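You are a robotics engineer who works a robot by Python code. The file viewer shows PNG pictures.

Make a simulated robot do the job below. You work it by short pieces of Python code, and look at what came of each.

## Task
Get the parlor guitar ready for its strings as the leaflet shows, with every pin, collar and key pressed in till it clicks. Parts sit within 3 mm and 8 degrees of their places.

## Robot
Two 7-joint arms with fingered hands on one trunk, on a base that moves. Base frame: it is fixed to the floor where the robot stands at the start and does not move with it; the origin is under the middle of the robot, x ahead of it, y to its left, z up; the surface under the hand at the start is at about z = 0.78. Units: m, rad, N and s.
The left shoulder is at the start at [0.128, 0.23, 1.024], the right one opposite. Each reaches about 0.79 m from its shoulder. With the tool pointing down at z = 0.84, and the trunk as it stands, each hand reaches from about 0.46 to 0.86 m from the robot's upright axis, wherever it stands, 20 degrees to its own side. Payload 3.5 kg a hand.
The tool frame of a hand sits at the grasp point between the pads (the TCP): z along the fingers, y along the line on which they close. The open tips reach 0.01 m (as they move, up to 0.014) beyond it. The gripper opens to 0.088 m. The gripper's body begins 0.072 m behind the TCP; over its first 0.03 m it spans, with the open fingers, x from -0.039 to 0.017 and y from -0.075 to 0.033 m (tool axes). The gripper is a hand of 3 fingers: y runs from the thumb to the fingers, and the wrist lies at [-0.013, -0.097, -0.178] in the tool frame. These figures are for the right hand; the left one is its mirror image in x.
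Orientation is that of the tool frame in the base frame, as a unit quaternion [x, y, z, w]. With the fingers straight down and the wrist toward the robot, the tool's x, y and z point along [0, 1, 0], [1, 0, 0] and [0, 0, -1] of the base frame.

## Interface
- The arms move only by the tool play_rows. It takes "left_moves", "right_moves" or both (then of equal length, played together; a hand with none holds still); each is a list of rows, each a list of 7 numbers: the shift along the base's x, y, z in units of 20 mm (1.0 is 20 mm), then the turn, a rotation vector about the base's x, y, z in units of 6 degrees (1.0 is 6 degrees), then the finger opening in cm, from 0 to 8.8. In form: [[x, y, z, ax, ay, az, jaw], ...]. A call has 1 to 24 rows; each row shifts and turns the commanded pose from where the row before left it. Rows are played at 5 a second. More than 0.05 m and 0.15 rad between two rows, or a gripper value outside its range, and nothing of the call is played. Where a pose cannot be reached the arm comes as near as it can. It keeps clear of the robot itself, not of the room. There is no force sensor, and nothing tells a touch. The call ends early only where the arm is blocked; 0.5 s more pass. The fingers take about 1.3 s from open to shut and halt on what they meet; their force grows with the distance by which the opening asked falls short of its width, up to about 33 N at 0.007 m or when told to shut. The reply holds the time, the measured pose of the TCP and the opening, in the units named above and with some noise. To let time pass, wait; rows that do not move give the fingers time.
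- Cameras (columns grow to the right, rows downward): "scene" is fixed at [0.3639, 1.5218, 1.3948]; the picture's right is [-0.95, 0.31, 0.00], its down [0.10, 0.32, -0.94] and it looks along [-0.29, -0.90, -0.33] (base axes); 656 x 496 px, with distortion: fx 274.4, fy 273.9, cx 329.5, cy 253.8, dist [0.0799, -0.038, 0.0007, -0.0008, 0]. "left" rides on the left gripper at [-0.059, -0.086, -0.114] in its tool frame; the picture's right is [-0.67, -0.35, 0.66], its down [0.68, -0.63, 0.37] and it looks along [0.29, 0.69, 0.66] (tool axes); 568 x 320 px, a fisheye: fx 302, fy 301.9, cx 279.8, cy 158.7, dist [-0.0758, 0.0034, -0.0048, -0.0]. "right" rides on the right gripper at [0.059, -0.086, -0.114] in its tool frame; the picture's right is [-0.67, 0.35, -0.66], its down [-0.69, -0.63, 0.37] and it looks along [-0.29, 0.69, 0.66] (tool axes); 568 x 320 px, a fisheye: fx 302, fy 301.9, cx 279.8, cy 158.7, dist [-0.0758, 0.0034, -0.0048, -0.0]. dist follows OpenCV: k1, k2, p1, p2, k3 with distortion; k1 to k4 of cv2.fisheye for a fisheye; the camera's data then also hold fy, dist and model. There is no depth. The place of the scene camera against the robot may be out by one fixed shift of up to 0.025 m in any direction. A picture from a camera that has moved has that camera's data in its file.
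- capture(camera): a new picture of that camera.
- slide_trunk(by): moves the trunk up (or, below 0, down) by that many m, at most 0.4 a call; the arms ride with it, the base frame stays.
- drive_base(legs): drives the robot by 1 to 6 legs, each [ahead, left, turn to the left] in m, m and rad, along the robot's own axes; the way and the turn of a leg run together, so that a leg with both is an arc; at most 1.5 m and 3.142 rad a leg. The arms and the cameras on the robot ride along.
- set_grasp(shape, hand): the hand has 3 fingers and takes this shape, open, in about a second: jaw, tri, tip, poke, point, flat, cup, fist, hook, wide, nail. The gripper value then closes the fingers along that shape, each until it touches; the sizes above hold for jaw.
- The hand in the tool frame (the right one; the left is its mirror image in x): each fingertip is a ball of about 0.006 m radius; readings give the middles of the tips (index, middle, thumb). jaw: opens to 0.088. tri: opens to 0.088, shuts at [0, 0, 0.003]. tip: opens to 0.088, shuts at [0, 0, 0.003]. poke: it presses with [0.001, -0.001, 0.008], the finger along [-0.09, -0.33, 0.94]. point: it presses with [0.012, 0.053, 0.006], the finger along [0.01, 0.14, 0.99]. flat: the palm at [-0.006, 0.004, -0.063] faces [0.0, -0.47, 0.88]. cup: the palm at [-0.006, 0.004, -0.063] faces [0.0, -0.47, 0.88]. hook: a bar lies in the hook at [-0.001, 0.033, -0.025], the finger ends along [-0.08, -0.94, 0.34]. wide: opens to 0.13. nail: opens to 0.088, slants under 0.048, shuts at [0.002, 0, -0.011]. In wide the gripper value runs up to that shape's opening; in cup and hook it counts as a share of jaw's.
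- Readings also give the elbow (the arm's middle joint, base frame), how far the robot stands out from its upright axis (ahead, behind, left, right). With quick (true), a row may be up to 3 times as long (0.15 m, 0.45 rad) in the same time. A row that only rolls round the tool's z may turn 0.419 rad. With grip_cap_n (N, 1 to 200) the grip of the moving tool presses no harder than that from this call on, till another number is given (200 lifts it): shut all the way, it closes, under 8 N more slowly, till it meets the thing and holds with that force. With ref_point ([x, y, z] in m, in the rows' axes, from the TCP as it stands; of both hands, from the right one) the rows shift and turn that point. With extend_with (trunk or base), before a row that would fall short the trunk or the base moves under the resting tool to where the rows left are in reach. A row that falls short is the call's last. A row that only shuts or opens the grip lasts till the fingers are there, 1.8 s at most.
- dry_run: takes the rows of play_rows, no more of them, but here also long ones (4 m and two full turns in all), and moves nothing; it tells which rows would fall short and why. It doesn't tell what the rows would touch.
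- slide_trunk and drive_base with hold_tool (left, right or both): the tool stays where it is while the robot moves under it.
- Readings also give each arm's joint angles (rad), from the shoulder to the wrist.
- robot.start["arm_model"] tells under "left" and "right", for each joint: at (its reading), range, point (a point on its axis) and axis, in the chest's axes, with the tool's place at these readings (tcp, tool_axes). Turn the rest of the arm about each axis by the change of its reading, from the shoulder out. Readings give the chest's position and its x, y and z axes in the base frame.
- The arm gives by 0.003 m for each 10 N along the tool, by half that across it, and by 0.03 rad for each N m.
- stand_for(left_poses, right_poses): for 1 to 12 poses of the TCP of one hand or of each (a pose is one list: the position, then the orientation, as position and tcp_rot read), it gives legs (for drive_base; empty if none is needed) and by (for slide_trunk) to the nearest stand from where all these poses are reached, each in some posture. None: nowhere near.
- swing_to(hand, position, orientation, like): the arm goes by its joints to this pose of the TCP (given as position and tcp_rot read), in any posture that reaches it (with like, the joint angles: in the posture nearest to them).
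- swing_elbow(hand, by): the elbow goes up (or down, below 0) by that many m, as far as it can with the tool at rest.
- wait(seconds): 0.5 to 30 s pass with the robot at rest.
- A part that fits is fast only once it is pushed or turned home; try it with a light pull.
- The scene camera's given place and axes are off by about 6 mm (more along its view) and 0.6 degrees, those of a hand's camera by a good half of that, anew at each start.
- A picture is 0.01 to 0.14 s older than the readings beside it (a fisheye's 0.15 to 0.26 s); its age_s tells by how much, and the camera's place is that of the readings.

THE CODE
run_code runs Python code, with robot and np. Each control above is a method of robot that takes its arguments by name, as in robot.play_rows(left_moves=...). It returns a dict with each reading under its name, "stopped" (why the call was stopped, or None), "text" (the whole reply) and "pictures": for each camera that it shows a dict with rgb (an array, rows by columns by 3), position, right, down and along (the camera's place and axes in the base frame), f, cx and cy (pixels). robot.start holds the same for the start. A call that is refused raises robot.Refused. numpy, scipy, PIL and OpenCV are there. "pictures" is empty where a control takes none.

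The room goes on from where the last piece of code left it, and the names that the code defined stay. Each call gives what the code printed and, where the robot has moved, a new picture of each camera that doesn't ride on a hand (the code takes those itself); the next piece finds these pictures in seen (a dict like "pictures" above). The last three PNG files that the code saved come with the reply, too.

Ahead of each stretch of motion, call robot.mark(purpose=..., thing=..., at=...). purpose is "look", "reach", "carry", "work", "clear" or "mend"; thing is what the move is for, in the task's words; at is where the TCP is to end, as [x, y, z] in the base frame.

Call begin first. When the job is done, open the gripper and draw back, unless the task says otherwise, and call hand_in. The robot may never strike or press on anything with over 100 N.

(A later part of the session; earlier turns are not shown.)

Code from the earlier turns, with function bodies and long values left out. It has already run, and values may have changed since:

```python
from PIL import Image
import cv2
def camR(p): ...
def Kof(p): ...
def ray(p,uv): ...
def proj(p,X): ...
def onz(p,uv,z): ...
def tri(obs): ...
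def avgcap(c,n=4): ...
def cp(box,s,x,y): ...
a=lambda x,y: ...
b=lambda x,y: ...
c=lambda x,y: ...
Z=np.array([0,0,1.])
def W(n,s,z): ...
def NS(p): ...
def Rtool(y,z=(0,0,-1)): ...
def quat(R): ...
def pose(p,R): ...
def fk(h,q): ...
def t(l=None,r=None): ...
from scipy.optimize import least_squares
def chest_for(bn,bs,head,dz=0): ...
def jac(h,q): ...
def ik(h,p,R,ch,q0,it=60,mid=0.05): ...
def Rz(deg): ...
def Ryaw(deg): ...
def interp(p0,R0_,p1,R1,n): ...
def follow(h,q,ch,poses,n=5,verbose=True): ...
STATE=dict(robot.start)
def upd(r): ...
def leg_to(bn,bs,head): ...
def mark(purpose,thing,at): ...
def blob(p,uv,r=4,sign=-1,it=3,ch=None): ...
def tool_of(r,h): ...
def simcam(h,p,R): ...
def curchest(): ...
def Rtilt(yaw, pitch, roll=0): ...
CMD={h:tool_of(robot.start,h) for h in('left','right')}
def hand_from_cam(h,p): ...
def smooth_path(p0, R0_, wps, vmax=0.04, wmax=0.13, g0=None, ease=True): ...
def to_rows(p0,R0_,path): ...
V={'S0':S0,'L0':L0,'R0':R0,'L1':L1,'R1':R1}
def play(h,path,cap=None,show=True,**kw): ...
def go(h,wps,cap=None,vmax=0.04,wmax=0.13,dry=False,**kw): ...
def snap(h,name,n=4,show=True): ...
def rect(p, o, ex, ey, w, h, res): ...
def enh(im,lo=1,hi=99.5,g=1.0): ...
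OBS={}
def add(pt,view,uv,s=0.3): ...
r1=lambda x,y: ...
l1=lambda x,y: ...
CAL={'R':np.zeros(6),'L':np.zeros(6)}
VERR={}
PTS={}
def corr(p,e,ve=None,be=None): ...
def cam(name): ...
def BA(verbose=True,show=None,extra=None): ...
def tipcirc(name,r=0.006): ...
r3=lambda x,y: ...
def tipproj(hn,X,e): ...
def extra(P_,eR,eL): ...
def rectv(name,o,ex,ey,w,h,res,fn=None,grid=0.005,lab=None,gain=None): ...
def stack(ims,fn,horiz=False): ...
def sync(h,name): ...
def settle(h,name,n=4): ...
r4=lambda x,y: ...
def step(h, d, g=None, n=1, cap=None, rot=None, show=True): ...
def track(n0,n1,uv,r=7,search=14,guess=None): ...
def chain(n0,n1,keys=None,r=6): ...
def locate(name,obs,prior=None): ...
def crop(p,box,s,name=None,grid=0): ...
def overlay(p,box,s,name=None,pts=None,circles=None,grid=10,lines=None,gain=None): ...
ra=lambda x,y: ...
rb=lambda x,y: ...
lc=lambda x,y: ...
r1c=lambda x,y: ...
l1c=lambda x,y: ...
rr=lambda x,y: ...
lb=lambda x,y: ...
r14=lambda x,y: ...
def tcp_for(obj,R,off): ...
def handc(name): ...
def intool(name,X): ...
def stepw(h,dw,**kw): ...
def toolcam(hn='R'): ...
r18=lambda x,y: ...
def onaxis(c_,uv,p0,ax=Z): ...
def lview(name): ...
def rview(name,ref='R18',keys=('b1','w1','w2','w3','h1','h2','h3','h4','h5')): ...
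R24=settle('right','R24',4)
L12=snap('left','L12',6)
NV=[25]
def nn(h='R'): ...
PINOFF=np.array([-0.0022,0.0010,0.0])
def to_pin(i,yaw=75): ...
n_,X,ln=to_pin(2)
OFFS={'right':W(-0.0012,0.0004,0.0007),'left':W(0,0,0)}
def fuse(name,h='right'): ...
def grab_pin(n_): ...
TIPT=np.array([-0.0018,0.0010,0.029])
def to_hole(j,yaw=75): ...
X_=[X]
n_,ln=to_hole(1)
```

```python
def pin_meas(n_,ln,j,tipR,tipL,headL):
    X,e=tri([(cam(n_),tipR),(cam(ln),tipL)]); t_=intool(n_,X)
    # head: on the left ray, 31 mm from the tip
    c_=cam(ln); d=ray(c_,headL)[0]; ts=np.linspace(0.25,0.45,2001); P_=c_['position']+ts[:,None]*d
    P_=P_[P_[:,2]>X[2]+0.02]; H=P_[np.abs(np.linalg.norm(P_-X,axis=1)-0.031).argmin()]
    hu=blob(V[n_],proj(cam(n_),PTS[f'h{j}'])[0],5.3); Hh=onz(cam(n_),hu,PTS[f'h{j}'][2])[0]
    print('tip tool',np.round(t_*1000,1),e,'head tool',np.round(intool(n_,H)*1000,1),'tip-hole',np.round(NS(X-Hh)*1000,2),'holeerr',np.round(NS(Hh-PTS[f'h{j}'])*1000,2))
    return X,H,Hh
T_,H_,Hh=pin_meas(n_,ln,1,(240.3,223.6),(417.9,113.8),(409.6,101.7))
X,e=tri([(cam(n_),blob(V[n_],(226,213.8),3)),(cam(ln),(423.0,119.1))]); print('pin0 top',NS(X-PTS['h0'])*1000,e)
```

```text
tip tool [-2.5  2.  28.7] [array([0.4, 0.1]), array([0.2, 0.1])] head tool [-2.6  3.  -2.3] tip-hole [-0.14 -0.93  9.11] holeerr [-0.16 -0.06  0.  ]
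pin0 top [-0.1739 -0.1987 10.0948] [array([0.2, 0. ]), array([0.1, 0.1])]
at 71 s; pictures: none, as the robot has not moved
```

```python
def feed_pin(n_,j,T_,H_,Hh,depth=0.011):
    tt=intool(n_,T_); ht=intool(n_,H_)
    d=Hh+Z*0.0012-T_; p0,R0_=CMD['right']
    play('right',[(p0+np.r_[d[:2]*a_,d[2]*b_],R0_,0) for a_,b_ in((.8,.35),(1,.8),(1,1))],show=False)
    m_=nn(); settle('right',m_,3); rview(m_)
    sh=track(n_,m_,proj(cam(n_),T_)[0]+[2,0],4,3); print('tip shift px',np.round(sh[0]-proj(cam(n_),T_)[0]-[2,0],2),round(sh[1],2))
    tp,tR=handc(m_); e=PTS[f'h{j}']-(tp+tR@tt); print('hole-tip at mouth',np.round(NS(e)*1000,2))
    im1=overlay(V[m_],(220,205,260,240),10,gain=(1.2,.8),grid=5,pts=proj(cam(m_),PTS[f'h{j}']))
    assert np.linalg.norm(e[:2])<0.0016
    c1=np.r_[e[:2],0]*(0.8 if np.linalg.norm(e[:2])>0.00025 else 0); c2=-tR@np.r_[(ht-tt)[:2],0]*0.6; c2[2]=0; dz=e[2]-depth
    p0,R0_=CMD['right']
    play('right',[(p0+c1+c2*a_+Z*dz*b_,R0_,0) for a_,b_ in((0,.06),(0,.25),(.2,.5),(.6,.78),(1,1))],show=False)
    m2=nn(); settle('right',m2,3); rview(m2); ln=nn('L'); snap('left',ln,4,show=False); lview(ln)
    hv=proj(cam(ln),PTS[f'h{j}'])[0]; bx=(int(hv[0])-20,int(hv[1])-22)
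    print('hand over hole',np.round(NS(handc(m2)[0]-PTS[f'h{j}'])*1000,1),STATE['right_fingertips'])
    stack([im1,overlay(V[m2],(220,190,290,250),6,gain=(1.2,.8)),overlay(V[ln],(bx[0],bx[1],bx[0]+35,bx[1]+35),12,gain=(1.5,.7),grid=5,pts=[hv])],'a.png',True)
    return m2
m2=feed_pin(n_,1,T_,H_,Hh)
```

```text
R30 hand [0.7373 0.4905 0.9343] -cmd mm [-1.51  0.42  0.26] rot mrad [0.3 1.1 3.8]
R30 ['b1', 'w1', 'w2', 'w3'] hand-cmd [-1.7  -0.33  0.57] res 0.14
tip shift px [ 0.44 -0.33] 0.94
hole-tip at mouth [-0.59 -0.99 -1.28]
R31 hand [0.7373 0.489  0.9222] -cmd mm [-0.85  0.29  0.41] rot mrad [-0.6  1.8  3.1]
R31 ['b1', 'w1', 'w2', 'w3'] hand-cmd [-1.42 -0.25  0.93] res 0.18
hand over hole [-2.7 -1.6 18. ] [[0.0042, 0.0031, 0.0028], [-0.0104, 0.0078, 0.0041], [-0.0004, -0.0038, 0.0026]]
at 74 s; pictures: scene, a.png
```

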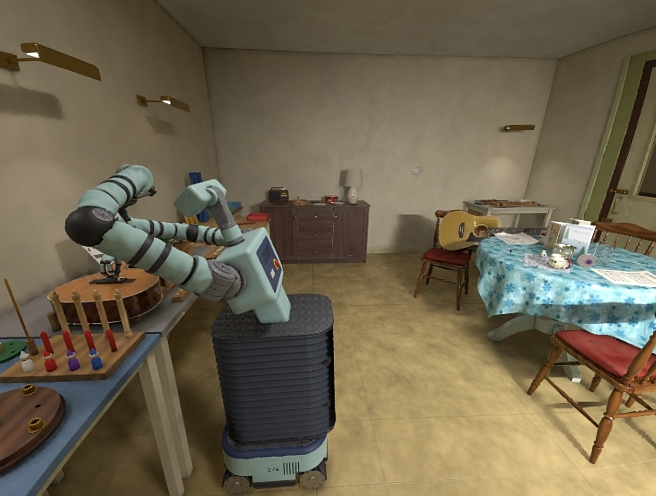

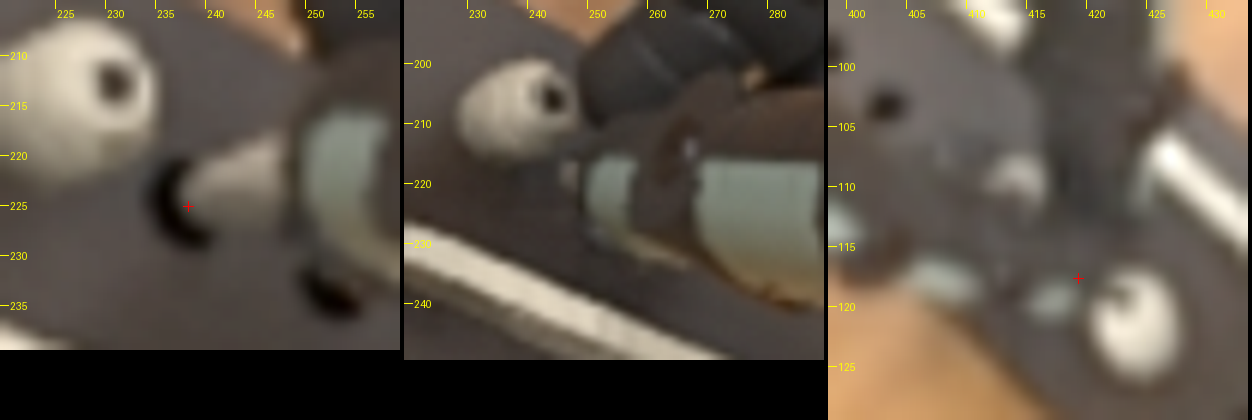

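```python
IDX=np.array([0.0048,0.0130,0.0028])
def press_pin(j):
    hole=PTS[f'h{j}']
    mark('work','pin',hole+Z*0.018)
    step('right',(0,0,0),g=1.4,n=1,show=False)
    p0,R0_=CMD['right']; off=W(-0.0014,0.0,0.0007)
    tgt=hole-R0_@np.r_[IDX[:2],0]-off
    up=np.r_[p0[:2],hole[2]+0.030]
    play('right',[(p0+Z*0.006,R0_,1.4),(up+np.r_[(tgt-up)[:2]*.15,0],R0_,1.4),(up+np.r_[(tgt-up)[:2]*.7,0.001],R0_,1.4),(np.r_[tgt[:2],hole[2]+0.030],R0_,1.4)],show=False)
    n_=nn(); settle('right',n_,3); rview(n_)
    u0=proj(cam(n_),hole+Z*0.0185)[0]
    im1=overlay(V[n_],(225,165,295,235),6,gain=(1.2,.8),pts=[u0,proj(cam(n_),hole)[0]])
    return n_,im1
def press2(n_,j,extra_=0.0078):
    hole=PTS[f'h{j}']; tp,tR=handc(n_); p0,R0_=CMD['right']
    d=hole-(tp+tR@IDX); print('index off',np.round(NS(d)*1000,1)); d[2]=hole[2]+0.0182-extra_-tp[2]
    play('right',[(p0+np.r_[d[:2]*a_,d[2]*b_],R0_,1.4) for a_,b_ in((1,.2),(1,.42),(1,.64),(1,.84),(1,1))],show=False)
    m_=nn(); settle('right',m_,3); rview(m_); print('hand over hole',np.round(NS(handc(m_)[0]-hole)*1000,1),STATE['right_fingertips'])
    return m_,overlay(V[m_],(225,165,295,235),6,gain=(1.2,.8))
n_,im1=press_pin(1); im1.save('a.png')
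```

```text
R33 hand [0.7418 0.4766 0.9351] -cmd mm [-0.3   0.36  0.43] rot mrad [-0.7 -0.9  3.7]
R33 ['b1', 'w1', 'w2', 'w3'] hand-cmd [-1.6  -0.73  0.2 ] res 0.7
at 77 s; pictures: scene, a.png
```

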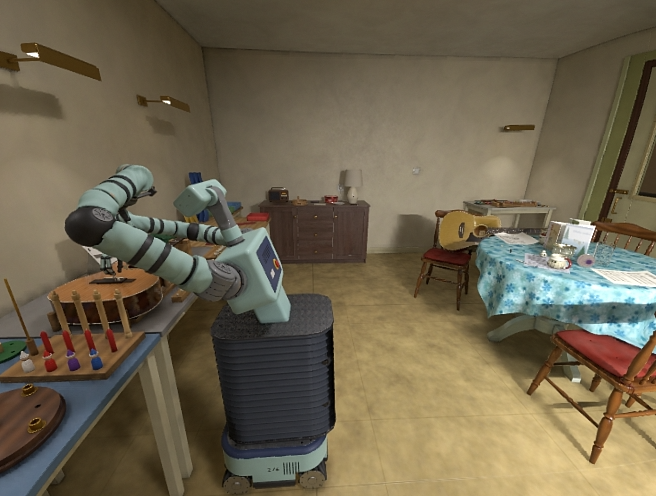

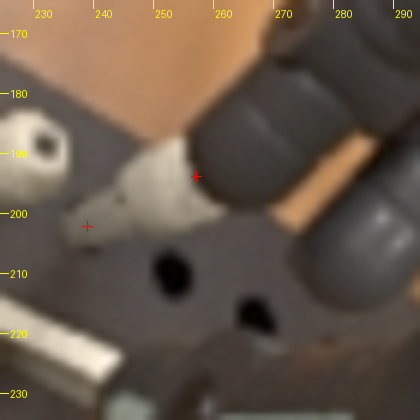

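```python
m_,im=press2(n_,1); im.save('a.png')
```

```text
index off [  0.3   0.7 -27.4]
R34 hand [0.7385 0.4777 0.9217] -cmd mm [-3.9   0.78  6.85] rot mrad [ 7.7 -0.1  5.7]
R34 ['b1', 'w1', 'w2', 'w3'] hand-cmd [-3.18  0.21  7.2 ] res 0.33
hand over hole [ -0.2 -12.8  17.4] [[0.005, 0.0109, 0.0022], [-0.0086, 0.013, 0.0033], [0.0009, -0.0141, 0.0024]]
at 79 s; pictures: scene, a.png
```

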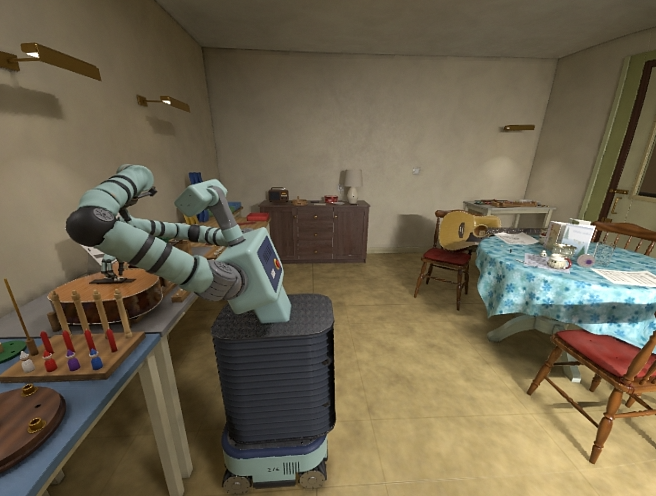

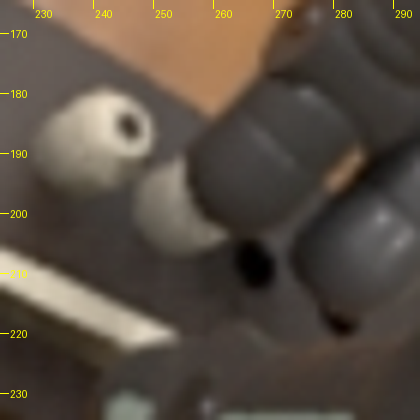

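```python
n_,X,ln=to_pin(1); im0=Image.open('a.png').copy(); X_=[X]; grab_pin(n_)
n_,ln=to_hole(2); stack([im0,Image.open('a.png').copy()],'a.png')
```

```text
t 82.1 rows 12 pos [0.5464 0.2852 0.8295] open 0.0208 q [0.883, 1.911, -0.637, 2.313, 2.438, -0.894, -0.553] elb [0.31 0.01 1.08]
R35 hand [0.5453 0.2845 0.8299] -cmd mm [-1.26 -0.73  0.8 ] rot mrad [-0.8  0.6  4.8]
dot [256. 215.] pred [255.8 216.1] in tool [-1.1132  2.9492 12.4963]
pin in tool [-0.9  2.6 12.1] move [ -0.8   1.9 -12.1]
t 84.9 rows 1 pos [0.5443 0.2855 0.8174] open 0.0049 q [0.862, 1.89, -0.651, 2.325, 2.381, -0.864, -0.545] elb [0.32 0.01 1.08]
t 88.5 rows 16 pos [0.7489 0.4888 0.9425] open 0.0017 q [1.747, 0.836, -0.85, 1.426, 2.213, -1.614, 0.134] elb [0.55 0.19 1.02]
R37 hand [0.7494 0.4876 0.9429] -cmd mm [-0.81 -1.23  0.75] rot mrad [-1.5  1.4  3.8]
R37 ['b1', 'w1', 'w2', 'w3'] hand-cmd [-2.23 -0.68  1.05] res 0.46
[[0.0044, 0.0024, 0.0039], [-0.0094, 0.0065, 0.0031], [0.0006, -0.0068, 0.0023]] 0.0009
at 89 s; pictures: scene, a.png
```

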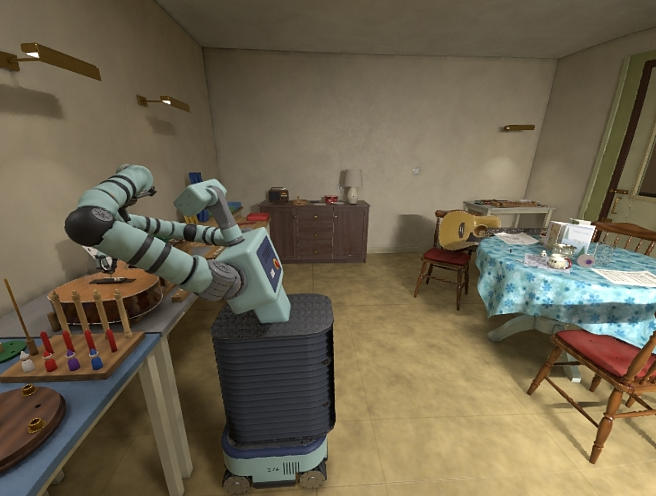

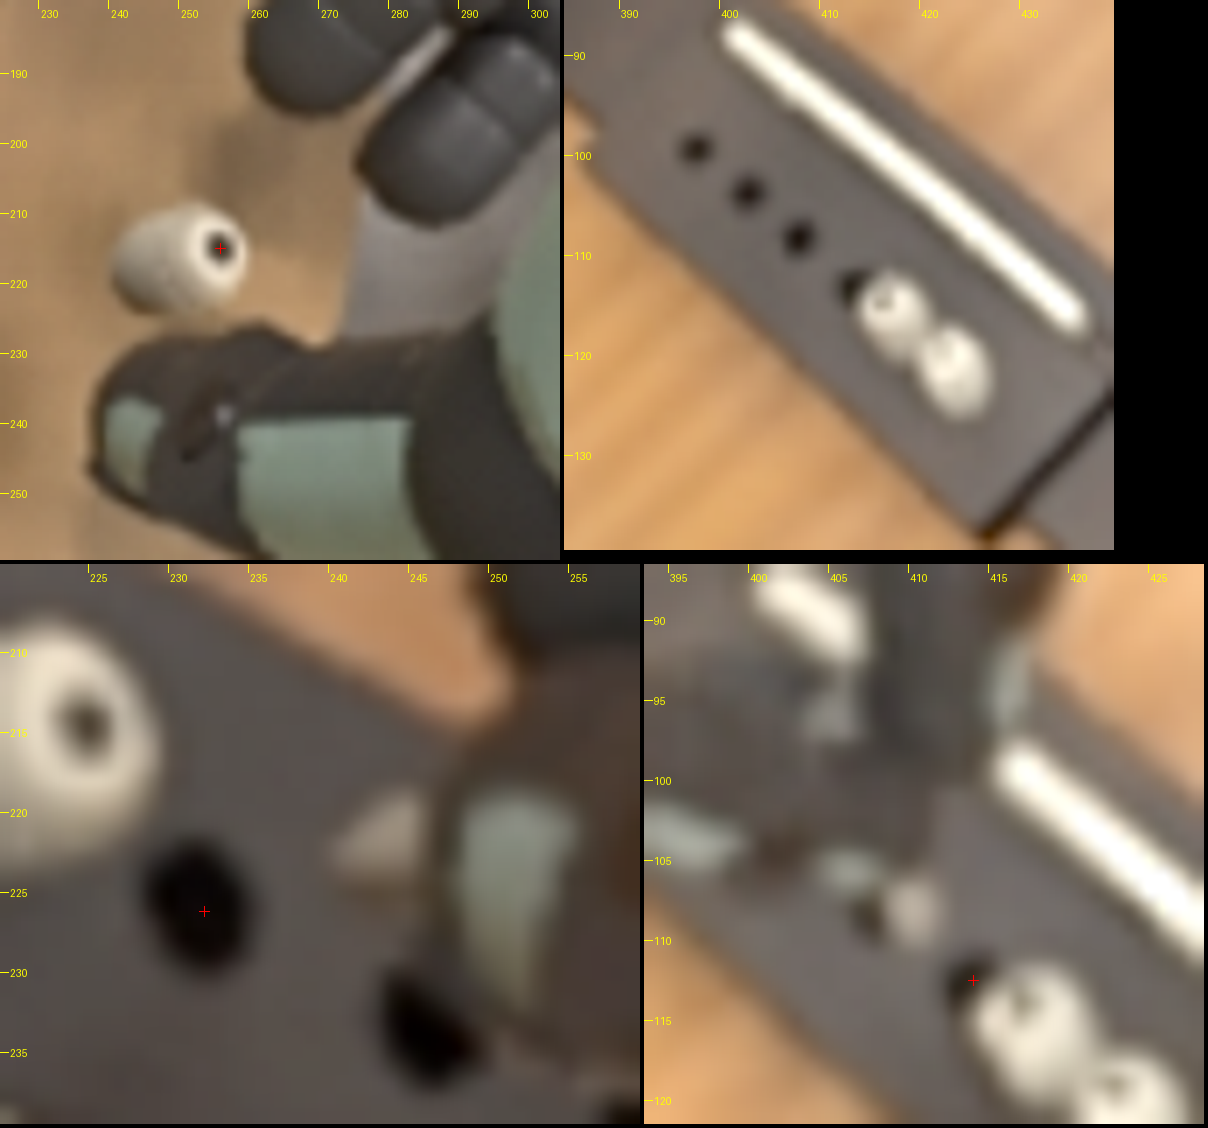

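```python
T_,H_,Hh=pin_meas(n_,ln,2,(242.8,221.8),(410.8,108.8),(405.2,96.3))
X,e=tri([(cam(n_),blob(V[n_],(225,214.6),3)),(cam(ln),(417.3,114.2))]); print('pin1 top',NS(X-PTS['h1'])*1000,e)
stack([overlay(V[n_],(230,185,300,245),9,gain=(1.8,.7)),overlay(V[ln],(395,85,425,120),16,gain=(2,.7),grid=5)],'a.png',True)
```

```text
tip tool [-2.8  3.5 27.8] [array([0.1, 0. ]), array([0., 0.])] head tool [-0.4  0.7 -3. ] tip-hole [ 0.84  0.95 10.52] holeerr [-0.29  0.06  0.  ]
pin1 top [0.1011 0.1687 9.2641] [array([-0., -0.]), array([-0., -0.])]
at 89 s; pictures: a.png
```

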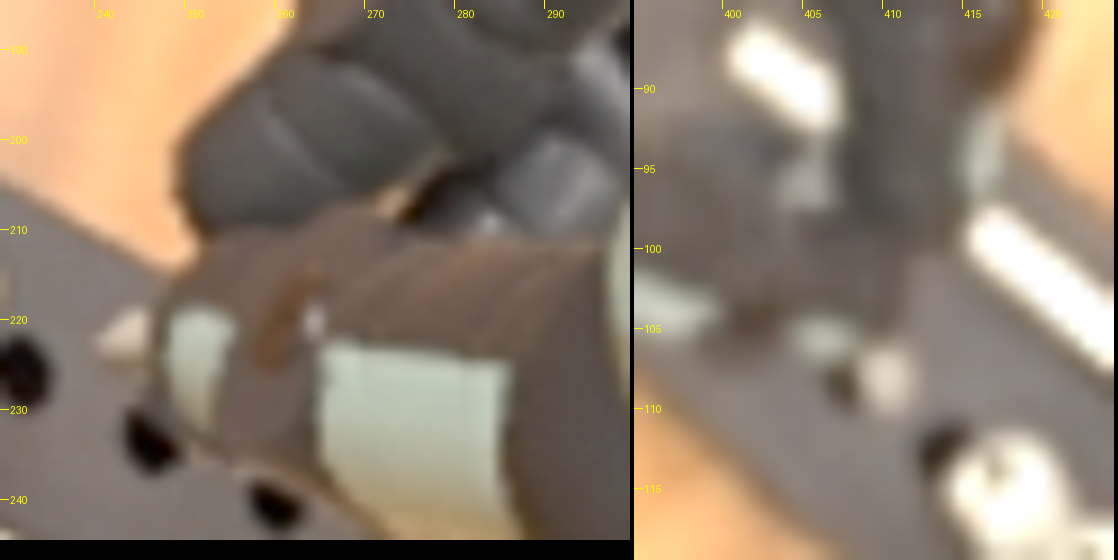

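```python
def toolpt(n_,x): tp,tR=handc(n_); return tp+tR@np.array(x)
H_=toolpt(n_,(-0.003,0.0008,-0.003))
m2=feed_pin(n_,2,T_,H_,Hh,depth=0.009)
```

```text
R39 hand [0.7475 0.4859 0.9347] -cmd mm [-1.83 -1.98  1.89] rot mrad [-0.5  0.9  3.9]
R39 ['b1', 'w1', 'w2', 'w3'] hand-cmd [-2.09 -0.42  1.71] res 0.72
tip shift px [0.06 2.65] 0.35
hole-tip at mouth [ 0.19 -0.36 -1.86]
R40 hand [0.7472 0.4888 0.9274] -cmd mm [-2.57 -0.44  5.5 ] rot mrad [ 1.8 -2.9  5.8]
R40 ['b1', 'w1', 'w2', 'w3'] hand-cmd [-2.9  -0.12  5.52] res 0.77
hand over hole [-4.1 -0.7 22.6] [[0.0037, 0.0013, 0.0011], [-0.0083, 0.0014, 0.001], [0.0034, -0.0057, 0.0025]]
at 92 s; pictures: scene, a.png
```

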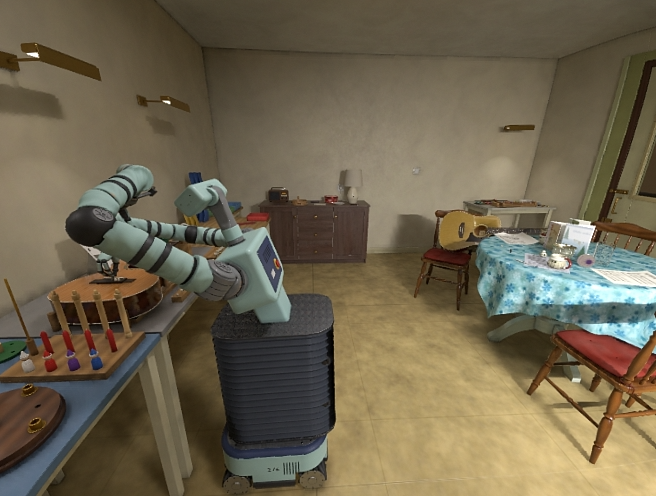

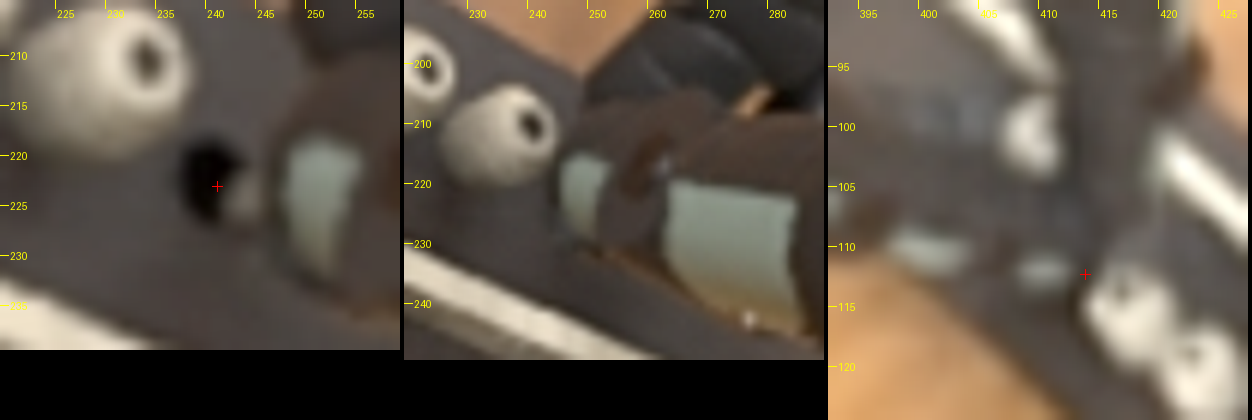

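```python
n_=nn(); snap('right',n_,8); rview(n_); ln=nn('L'); snap('left',ln,10,show=False); lview(ln)
hs=[PTS[f'h{j}'] for j in range(6)]
stack([overlay(V[n_],(230,185,320,260),8,gain=(2.2,.7),pts=proj(cam(n_),hs),circles=tipcirc(n_)),overlay(V[ln],(392,85,427,122),16,gain=(2,.7),grid=5,pts=proj(cam(ln),hs))],'a.png',True)
for z in (0.926,0.93,0.934,0.936): 
    X=onz(cam(ln),(409.2,100.6),z)[0]; print(z,NS(X-PTS['h2'])*1000,intool(n_,X)*1000)
S1=avgcap('scene',6); crop(S1,(85,245,135,290),20,'b.png',10)
print(STATE['right_fingertips'],STATE['right_opening'])
```

```text
R42 hand [0.7472 0.4888 0.9274] -cmd mm [-2.57 -0.44  5.5 ] rot mrad [ 1.8 -2.9  5.8]
R42 ['b1', 'w1', 'w2', 'w3'] hand-cmd [-2.9  -0.13  5.52] res 0.77
0.926 [ 3.2956 -4.0715 21.1666] [-8.0156 -1.4199  1.4977]
0.93 [ 0.3691 -3.2779 25.1666] [-4.9965 -1.3769 -2.512 ]
0.934 [-2.5574 -2.4842 29.1666] [-1.9774 -1.3339 -6.5217]
0.936 [-4.0206 -2.0874 31.1666] [-0.4679 -1.3124 -8.5265]
[[0.0037, 0.0013, 0.0011], [-0.0083, 0.0014, 0.001], [0.0034, -0.0057, 0.0025]] 0.0017
at 92 s; pictures: a.png, b.png
```

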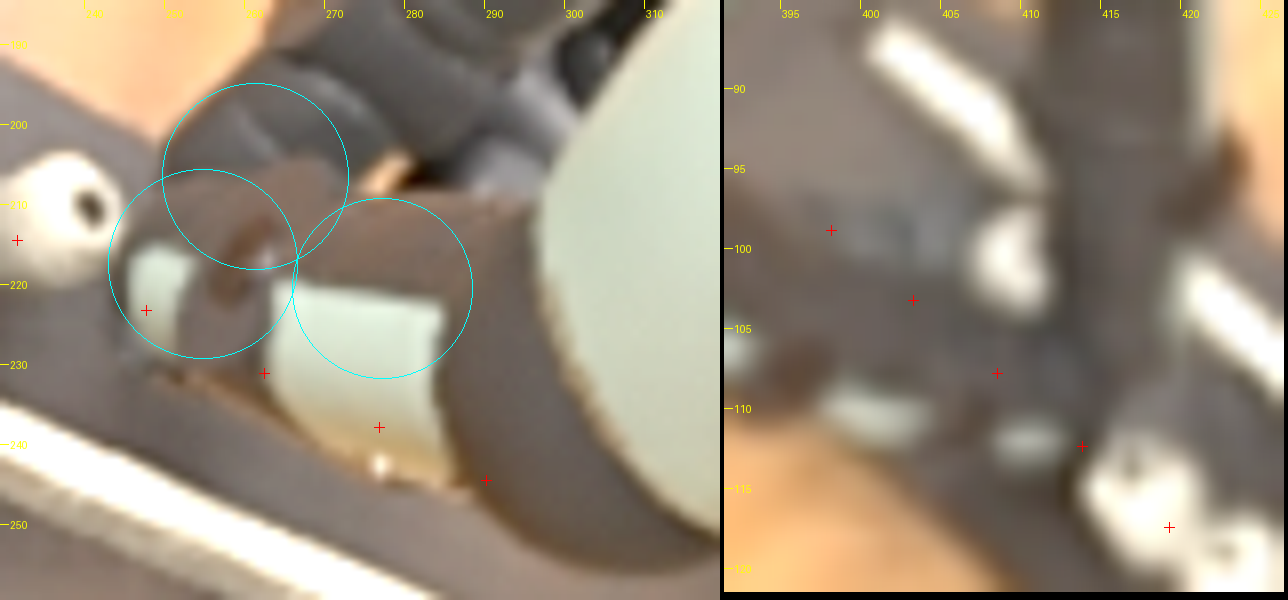

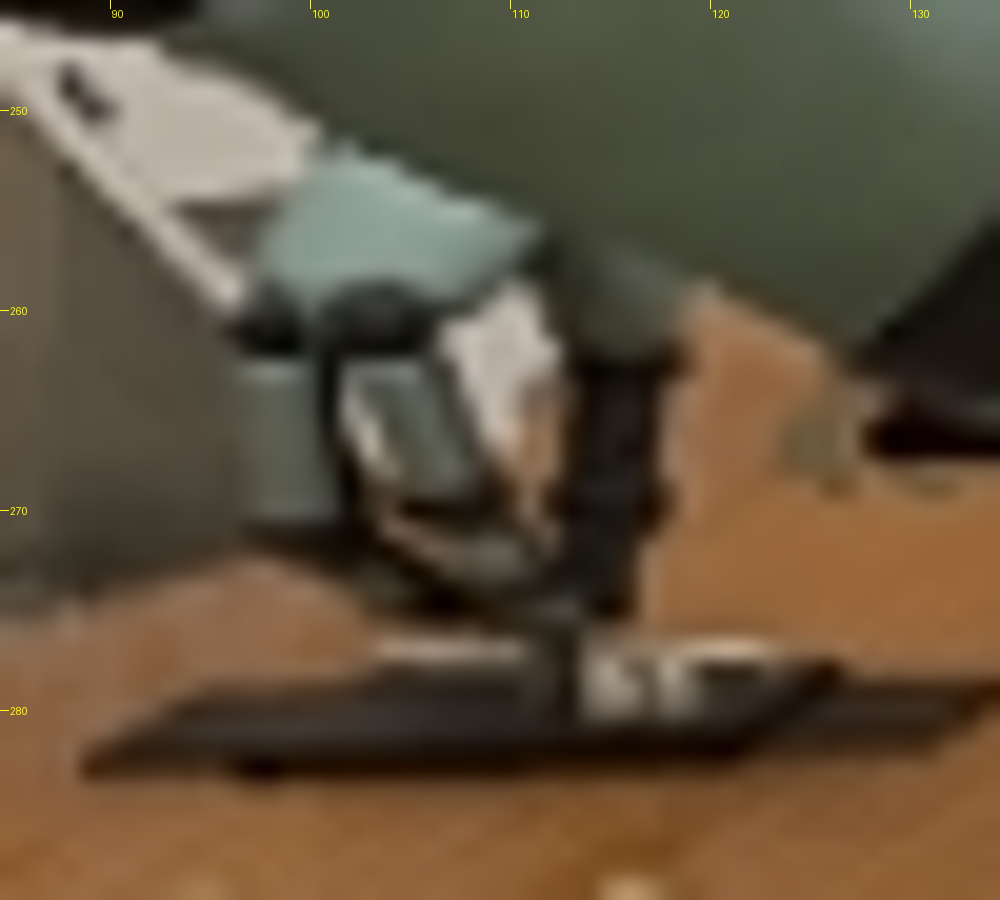

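```python
mark('mend','pin',CMD['right'][0]+Z*0.012)
step('right',(0,0,0.012),n=3)
n_=nn(); settle('right',n_,6); rview(n_); ln=nn('L'); snap('left',ln,10,show=False); lview(ln)
stack([overlay(V[n_],(220,185,310,260),8,gain=(2.2,.7),pts=proj(cam(n_),hs),circles=tipcirc(n_)),overlay(V[ln],(392,85,427,122),16,gain=(2,.7),grid=5,pts=proj(cam(ln),hs))],'a.png',True)
print(NS(handc(n_)[0]-PTS['h2'])*1000,STATE['right_fingertips'],STATE['right_opening'])
S1=avgcap('scene',8); crop(S1,(95,260,125,287),30,'b.png',5)
```

```text
t 93.5 rows 3 pos [0.7478 0.4896 0.9355] open 0.0022 q [1.728, 0.838, -0.85, 1.442, 2.192, -1.595, 0.127] elb [0.55 0.19 1.01]
R44 hand [0.7482 0.4893 0.9348] -cmd mm [-1.55  0.08  0.9 ] rot mrad [-1.6  0.5  4.1]
R44 ['b1', 'w1', 'w2', 'w3'] hand-cmd [-2.03 -0.61  0.86] res 0.78
[-3.2457 -1.1733 29.9744] [[0.0045, 0.0017, 0.0024], [-0.009, 0.0043, 0.002], [0.0021, -0.0059, 0.002]] 0.0015
at 94 s; pictures: scene, a.png, b.png
```

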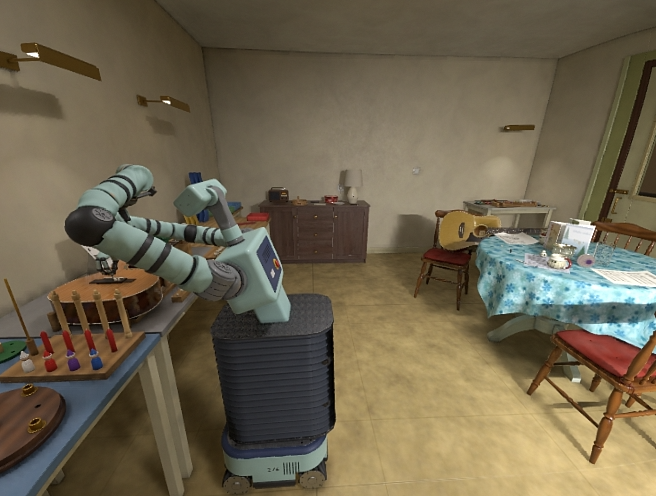

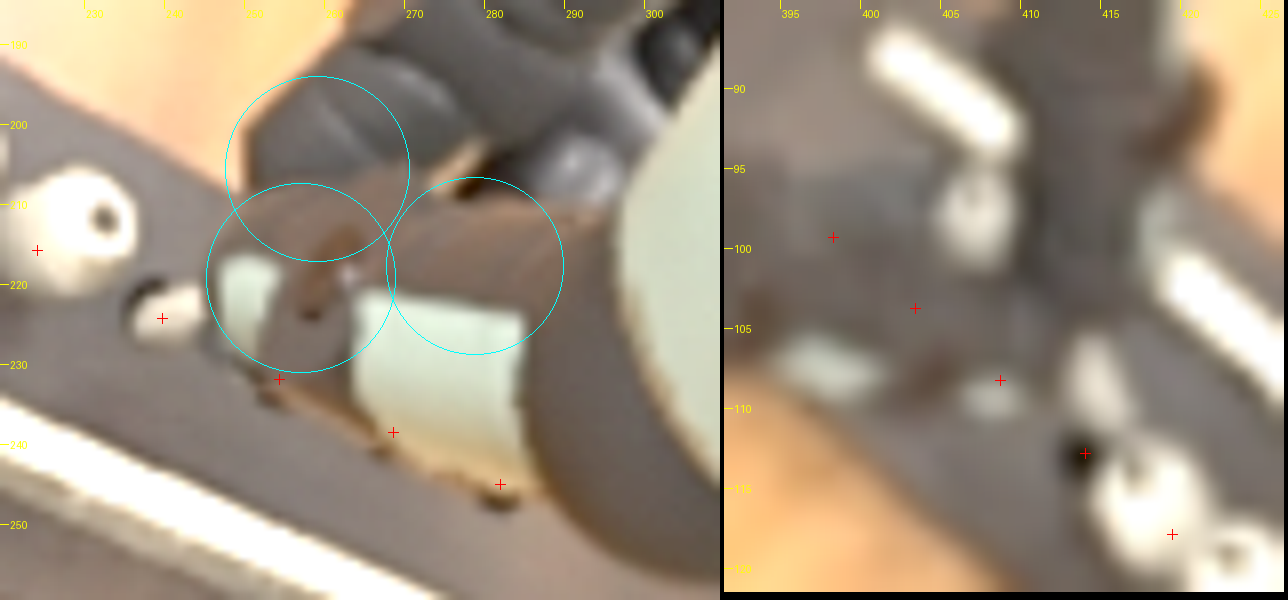

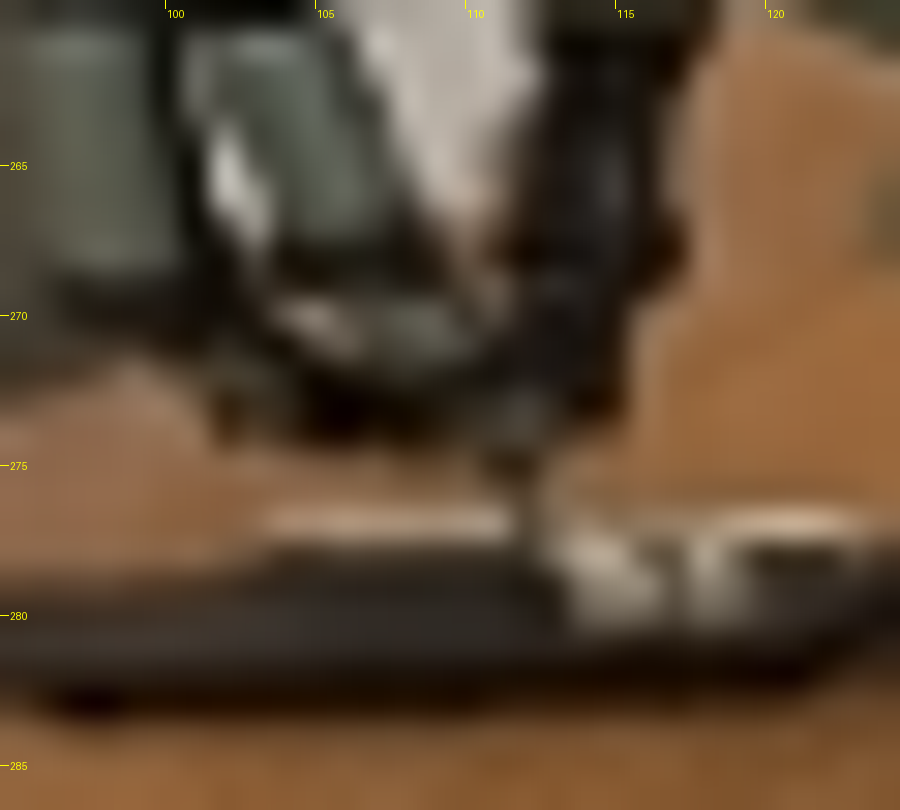

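```python
def pin_meas(n_,ln,j,tipR,tipL,headL):
    X,e=tri([(cam(n_),tipR),(cam(ln),tipL)]); t_=intool(n_,X)
    c_=cam(ln); d=ray(c_,headL)[0]; ts=np.linspace(0.25,0.45,2001); P_=c_['position']+ts[:,None]*d
    P_=P_[P_[:,2]>X[2]+0.02]; H=P_[np.abs(np.linalg.norm(P_-X,axis=1)-0.031).argmin()]
    Hh=PTS[f'h{j}']
    print('tip tool',np.round(t_*1000,1),e,'head tool',np.round(intool(n_,H)*1000,1),'tip-hole',np.round(NS(X-Hh)*1000,2))
    return X,H,Hh
T_,H_,Hh=pin_meas(n_,ln,2,(238.6,224.3),(415.7,110.8),(407.1,97.3))
stack([overlay(V[n_],(225,208,255,238),18,gain=(1.5,.8),grid=5,pts=[proj(cam(n_),Hh)[0],proj(cam(n_),T_)[0]]),overlay(V[ln],(400,92,425,120),20,gain=(1.6,.7),grid=5,pts=[proj(cam(ln),x)[0] for x in(Hh,T_,H_)])],'a.png',True)
print(NS(PTS['h2']),[ (k,np.round(np.array(v[:2])-proj(cam(k),PTS['h2'])[0],2)) for k,v in OBS['h2'].items()])
```

```text
tip tool [-0.2 -1.4 24.9] [array([0.5, 0.1]), array([0.2, 0.1])] head tool [-2.6 -1.2 -6. ] tip-hole [-3.35 -2.68  5.07]
[0.751  0.4898 0.9048] [('R1', array([-0.07, -0.11])), ('L1b', array([0.07, 0.17])), ('L2', array([-0.01,  0.01])), ('L3', array([ 0.06, -0.12])), ('R14', array([0.09, 0.12]))]
at 94 s; pictures: a.png
```

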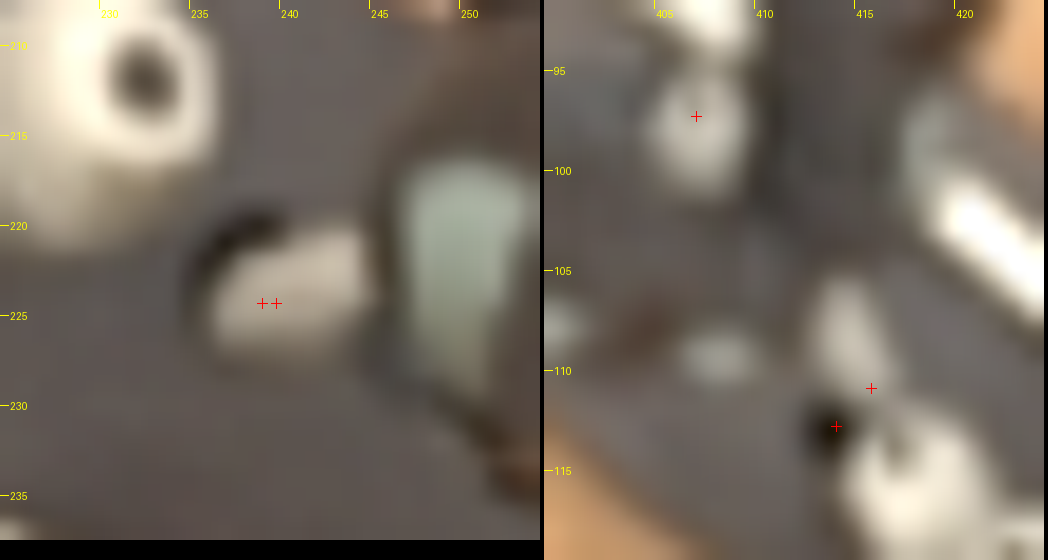

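```python
def corners_obs(name,keys=('b1','w1','w2','w3'),s=0.6):
    for k in keys:
        r_='R18'
        g=np.array(OBS[k][r_][:2])+proj(cam(name),PTS[k])[0]-proj(cam(r_),PTS[k])[0]
        if not(8<g[0]<560 and 8<g[1]<312): continue
        u,mx=track(r_,name,OBS[k][r_][:2],4,4,g)
        if mx>0.93: add(k,name,u,s)
for v_ in ('R22','R28','R33','R37','R39',n_): corners_obs(v_)
add('h1','R28',blob(V['R28'],(232.8,225.3),5.2),.2); add('top0','R28',blob(V['R28'],(226,213.8),3),.2)
add('h2','R37',blob(V['R37'],(231.8,226),5.2),.15); add('top1','R37',blob(V['R37'],(225,214.6),3),.2)
add('h1','R22',blob(V['R22'],(258.4,210.8),5.2),.2); add('h2','R22',blob(V['R22'],(272.3,218),5),.25)
add('h2','R33',blob(V['R33'],(253.3,210),5.2),.2); add('top0','R33',blob(V['R33'],(232,188.5),3),.2)
add('top1','R39',blob(V['R39'],(234.2,210.8),3),.2); add('top1',n_,blob(V[n_],(232.5,212),3),.2)
for v_ in ('R37','R39',n_):
    g=proj(cam(v_),PTS['h0']+Z*.01)[0]; add('top0',v_,blob(V[v_],g,3.2),.2)
for l_ in ('L29','L38',ln):
    for k in ('w1','w2','b1'): 
        u,mx=track('L6',l_,OBS[k]['L6'][:2],5,3)
        if mx>0.95: add(k,l_,u,.5)
add('top0','L29',(423.0,119.1),.3); add('top0','L38',(423.0,119.1),.3); add('top1','L38',(417.3,114.0),.3); add('top1',ln,(417.2,113.8),.3)
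BA(show=['h','top'],extra=extra)
T_,H_,Hh=pin_meas(n_,ln,2,(238.6,224.3),(415.7,110.8),(407.1,97.3)); print(proj(cam(n_),Hh))
```

```text
cost 62.6 R [ 1.43  0.2  -1.43 -0.67  0.41 -0.97] +- [0.51 0.53 0.78 2.44 2.24 1.53]
  L [ 1.21  0.89  8.98 -6.27  2.48 -0.79] +- [1.2  1.39 1.24 3.12 3.06 2.42]
   L0 15 rms 0.18 worst rk4 0.53 [ 0.4  0.  -0.3 -0.3  0.   1.8]
   L1b 11 rms 0.31 worst slF 0.77 [-0.4 -0.1  0.1 -0.5  1.2 -0. ]
   L2 9 rms 0.33 worst slN 0.61 [ 0.2  0.1  0.1  0.  -0.3  0.1]
   L29 4 rms 0.27 worst b1 0.42 [-0.2  0.2 -0.2  0.5  0.3 -0.3]
   L3 6 rms 0.52 worst w2 1.14 [ 0.1  0.1  0.   0.3 -0.2 -0.1]
   L38 4 rms 0.21 worst b1 0.36 [ 0.2 -0.7  0.3 -1.1 -0.3 -0.3]
   L45 4 rms 0.3 worst b1 0.44 [-0.5  0.7 -0.6  1.5  0.9 -0.2]
   L5 2 rms 0.09 worst h0 0.09 [ 0.1  0.1 -0.   0.1 -0.1  0.1]
   L6 5 rms 0.24 worst b1 0.49 [ 0.3 -0.1  0.1 -0.1 -0.3 -0.1]
   R0 16 rms 0.25 worst rk3 0.83 [ 0.1  0.2  0.1  0.5 -0.2 -0.9]
   R1 27 rms 0.33 worst pr2 0.96 [ 0.6 -1.3  1.7  0.6  0.2 -1.7]
   R11 7 rms 0.25 worst h0 0.38 [ 0.   1.   0.5 -0.  -0.1 -0.2]
   R12 7 rms 0.41 worst w2 0.66 [ 0.2 -0.9  0.2  0.1  0.8 -1.9]
   R14 8 rms 0.34 worst w1 0.49 [ 0.7  1.3  0.2  0.2  0.1 -0.5]
   R15 4 rms 0.14 worst t4 0.2 [ 0.5  0.  -0.  -0.1 -0.  -0.2]
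   R16 1 rms 0.03 worst t4 0.03 [ 0.  -0.5 -0.3 -0.1  0.  -0. ]
   R17 2 rms 0.03 worst t4 0.03 [ 0.6  0.2  0.2  0.  -0.1 -0.1]
   R18 9 rms 0.29 worst b1 0.61 [ 0.4 -0.3 -0.3 -0.3 -0.2  0.6]
   R22 6 rms 0.39 worst w1 0.57 [-0.2 -0.7  0.2 -0.3 -0.5  0.8]
   R28 6 rms 0.27 worst w2 0.5 [-0.  -0.7 -0.7 -0.2  0.   0.5]
   R2b 1 rms 0.04 worst icon 0.04 [-0.  -0.1  0.1 -0.1 -0.1 -0.1]
   R3 19 rms 0.16 worst pr2b 0.32 [-0.8 -1.1 -0.1 -0.6 -0.4 -0.5]
   R33 6 rms 0.31 worst b1 0.54 [-1.1 -0.8 -0.1 -0.   0.2  0.5]
   R37 7 rms 0.38 worst b1 0.72 [-0.7  0.9  0.4  0.1  0.1  0.3]
   R39 6 rms 0.33 worst w2 0.61 [ 0.3  1.5  0.3  0.2 -0.1  0.5]
   R4 12 rms 0.19 worst pr2b 0.58 [-0.5  0.9 -0.5  0.3  0.5  0.5]
   R44 6 rms 0.34 worst w1 0.58 [-0.  -0.5  0.1 -0.2 -0.1  0.7]
   h0 [0.7282 0.4903 0.9046] [0.6 0.5 0.9]
   h1 [0.7397 0.4901 0.9047] [0.6 0.5 0.9]
   h2 [0.7511 0.49   0.9049] [0.7 0.5 1. ]
   h3 [0.7628 0.49   0.9044] [0.8 0.5 1. ]
   h4 [0.7741 0.49   0.9047] [0.8 0.5 1. ]
   h5 [0.7857 0.49   0.9047] [0.9 0.5 1.1]
   top0 [0.7282 0.4901 0.9145] [0.7 0.5 1. ]
   top1 [0.7397 0.4901 0.9147] [0.7 0.5 1.1]
tip tool [-0.2 -1.4 25.2] [array([0.2, 0. ]), array([0.1, 0.1])] head tool [-2.3 -1.2 -5.7] tip-hole [-2.97 -2.58  4.79]
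[[239.3238 224.0988]]
at 94 s; pictures: none, as the robot has not moved
```

```python
def rview(name,keys=('b1','w1','w2','w3'),quiet=False):
    o={}
    for k in keys:
        best=None
        for r_ in [r_ for r_ in OBS[k] if r_[0]=='R' and r_!='R1']:
            g=np.array(OBS[k][r_][:2])+proj(cam(name),PTS[k])[0]-proj(cam(r_),PTS[k])[0]
            if not(8<g[0]<560 and 8<g[1]<312): continue
            u,mx=track(r_,name,OBS[k][r_][:2],4,4,g)
            if mx>0.93 and (best is None or mx>best[0]): best=(mx,u-np.array(OBS[k][r_][:2])+proj(cam(r_),PTS[k])[0])
        if best: o[k]=best[1]
    locate(name,o)
    # refine with dark dots: seated pin tops and free holes that are plainly visible
    g_=V[name]['rgb'].astype(float).mean(2)
    for k in [f'top{i}' for i in SEATED]:
        g=proj(cam(name),PTS[k])[0]; u=np.array(blob(V[name],g,3.2))
        ring=[cv2.getRectSubPix(g_.astype(np.float32),(1,1),(float(u[0]+3.4*np.cos(a_)),float(u[1]+3.8*np.sin(a_))))[0,0] for a_ in np.arange(0,6.28,.5)]
        if np.linalg.norm(u-g)<2 and min(ring)>0.55*max(ring) and min(ring)>90: o[k]=u
    X=np.array([PTS[k] for k in o]); uv=np.array([o[k] for k in o]); sg=np.array([[0.15 if k.startswith('top') else 0.45] for k in o])
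    f=lambda ve:np.r_[((proj(corr(V[name],CAL['R'],ve),X)-uv)/sg).ravel(),ve/np.array([.0008]*3+[.002]*3)]
    VERR[name]=least_squares(f,np.zeros(6),x_scale=1e-3,loss='soft_l1',f_scale=1.5).x
    if not quiet: print(name,list(o),'hand-cmd',np.round(NS(handc(name)[0]-CMD['right'][0])*1000,2),'res',np.round(np.abs(proj(cam(name),X)-uv).max(),2))
    return cam(name)
SEATED=[0,1]
def look2(j,tt=None):
    n_=nn(); settle('right',n_,5); rview(n_); ln=nn('L'); snap('left',ln,8,show=False); lview(ln)
    Hh=PTS[f'h{j}']; P_=[Hh]+([toolpt(n_,tt)] if tt is not None else [])
    hv=proj(cam(ln),Hh)[0]; bx=(int(hv[0])-15,int(hv[1])-21)
    stack([overlay(V[n_],(225,208,257,238),18,gain=(1.5,.8),grid=5,pts=proj(cam(n_),P_)),overlay(V[ln],(bx[0],bx[1],bx[0]+27,bx[1]+29),20,gain=(1.6,.7),grid=5,pts=proj(cam(ln),P_))],'a.png',True)
    print('hand over hole',np.round(NS(handc(n_)[0]-Hh)*1000,1),STATE['right_fingertips'], 'pred tip-hole',None if tt is None else np.round(NS(P_[1]-Hh)*1000,2))
    return n_,ln
tt=intool(n_,T_)
p0,R0_=CMD['right']; d=W(.0027,.0023,-.0032)
play('right',[(p0+np.r_[d[:2]*a_,d[2]*b_],R0_,0) for a_,b_ in((.7,.3),(1,1))],show=False)
n_,ln=look2(2,tt)
```

```text
R46 hand [0.7507 0.4913 0.9317] -cmd mm [-1.74 -0.22  0.95] rot mrad [1.2 1.  4. ]
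R46 ['b1', 'w1', 'w2', 'w3', 'top0', 'top1'] hand-cmd [-1.07 -0.24  1.03] res 0.26
hand over hole [ 0.3  1.3 26.9] [[0.0045, 0.0017, 0.0024], [-0.0099, 0.0037, 0.0028], [0.0021, -0.0059, 0.002]] pred tip-hole [ 0.08 -0.04  1.65]
at 95 s; pictures: scene, a.png
```

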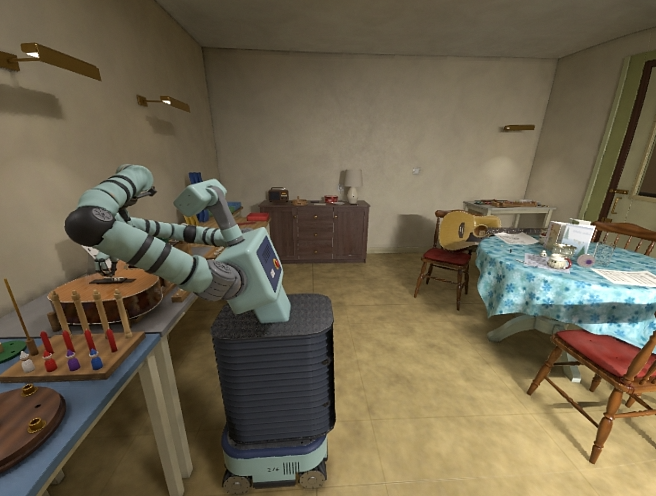

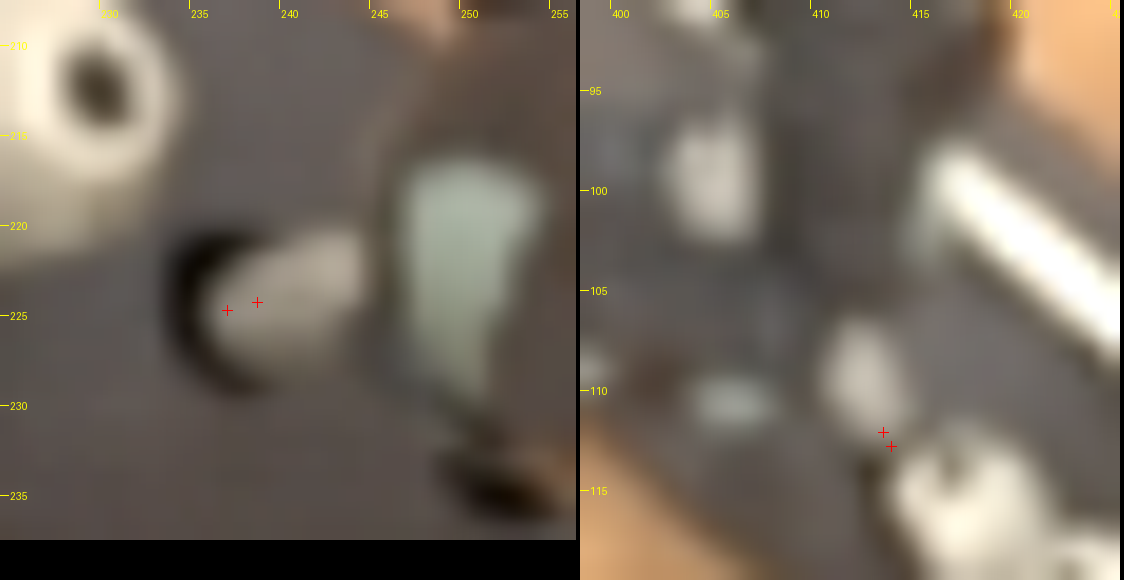

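```python
def sink(n_,j,tt,ht,depth,corr_=(0,0)):
    tp,tR=handc(n_); e=PTS[f'h{j}']-(tp+tR@tt)
    c1=W(corr_[0],corr_[1],0); c2=-tR@np.r_[(np.array(ht)-tt)[:2],0]*0.55; c2[2]=0; dz=e[2]-depth
    p0,R0_=CMD['right']
    play('right',[(p0+c1+c2*a_+Z*dz*b_,R0_,0) for a_,b_ in((0,.1),(0,.3),(.2,.55),(.6,.8),(1,1))],show=False)
    m2=nn(); settle('right',m2,3); rview(m2); ln=nn('L'); snap('left',ln,4,show=False); lview(ln)
    hv=proj(cam(ln),PTS[f'h{j}'])[0]; bx=(int(hv[0])-20,int(hv[1])-22)
    lag=(handc(m2)[0]-CMD['right'][0])[2]
    print('hand over hole',np.round(NS(handc(m2)[0]-PTS[f'h{j}'])*1000,1),STATE['right_fingertips'],'lag',round(lag*1000,1))
    im=stack([overlay(V[m2],(220,190,290,250),7,gain=(1.2,.8),pts=proj(cam(m2),PTS[f'h{j}'])),overlay(V[ln],(bx[0],bx[1],bx[0]+35,bx[1]+35),12,gain=(1.5,.7),grid=5,pts=[hv])],'a.png',True)
    return m2,lag,im
m2,lag,im=sink(n_,2,tt,(-0.0023,-0.0012,0),0.008)
```

```text
R48 hand [0.7493 0.4914 0.9229] -cmd mm [-2.06 -0.29  1.77] rot mrad [0.2 0.5 4.1]
R48 ['b1', 'w1', 'w2', 'w3', 'top0'] hand-cmd [-1.83 -0.36  1.47] res 0.24
hand over hole [-1.6  1.4 17.7] [[0.0051, 0.002, 0.0019], [-0.009, 0.0032, 0.0016], [0.0036, -0.0051, 0.0014]] lag 1.5
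at 97 s; pictures: scene, a.png
```

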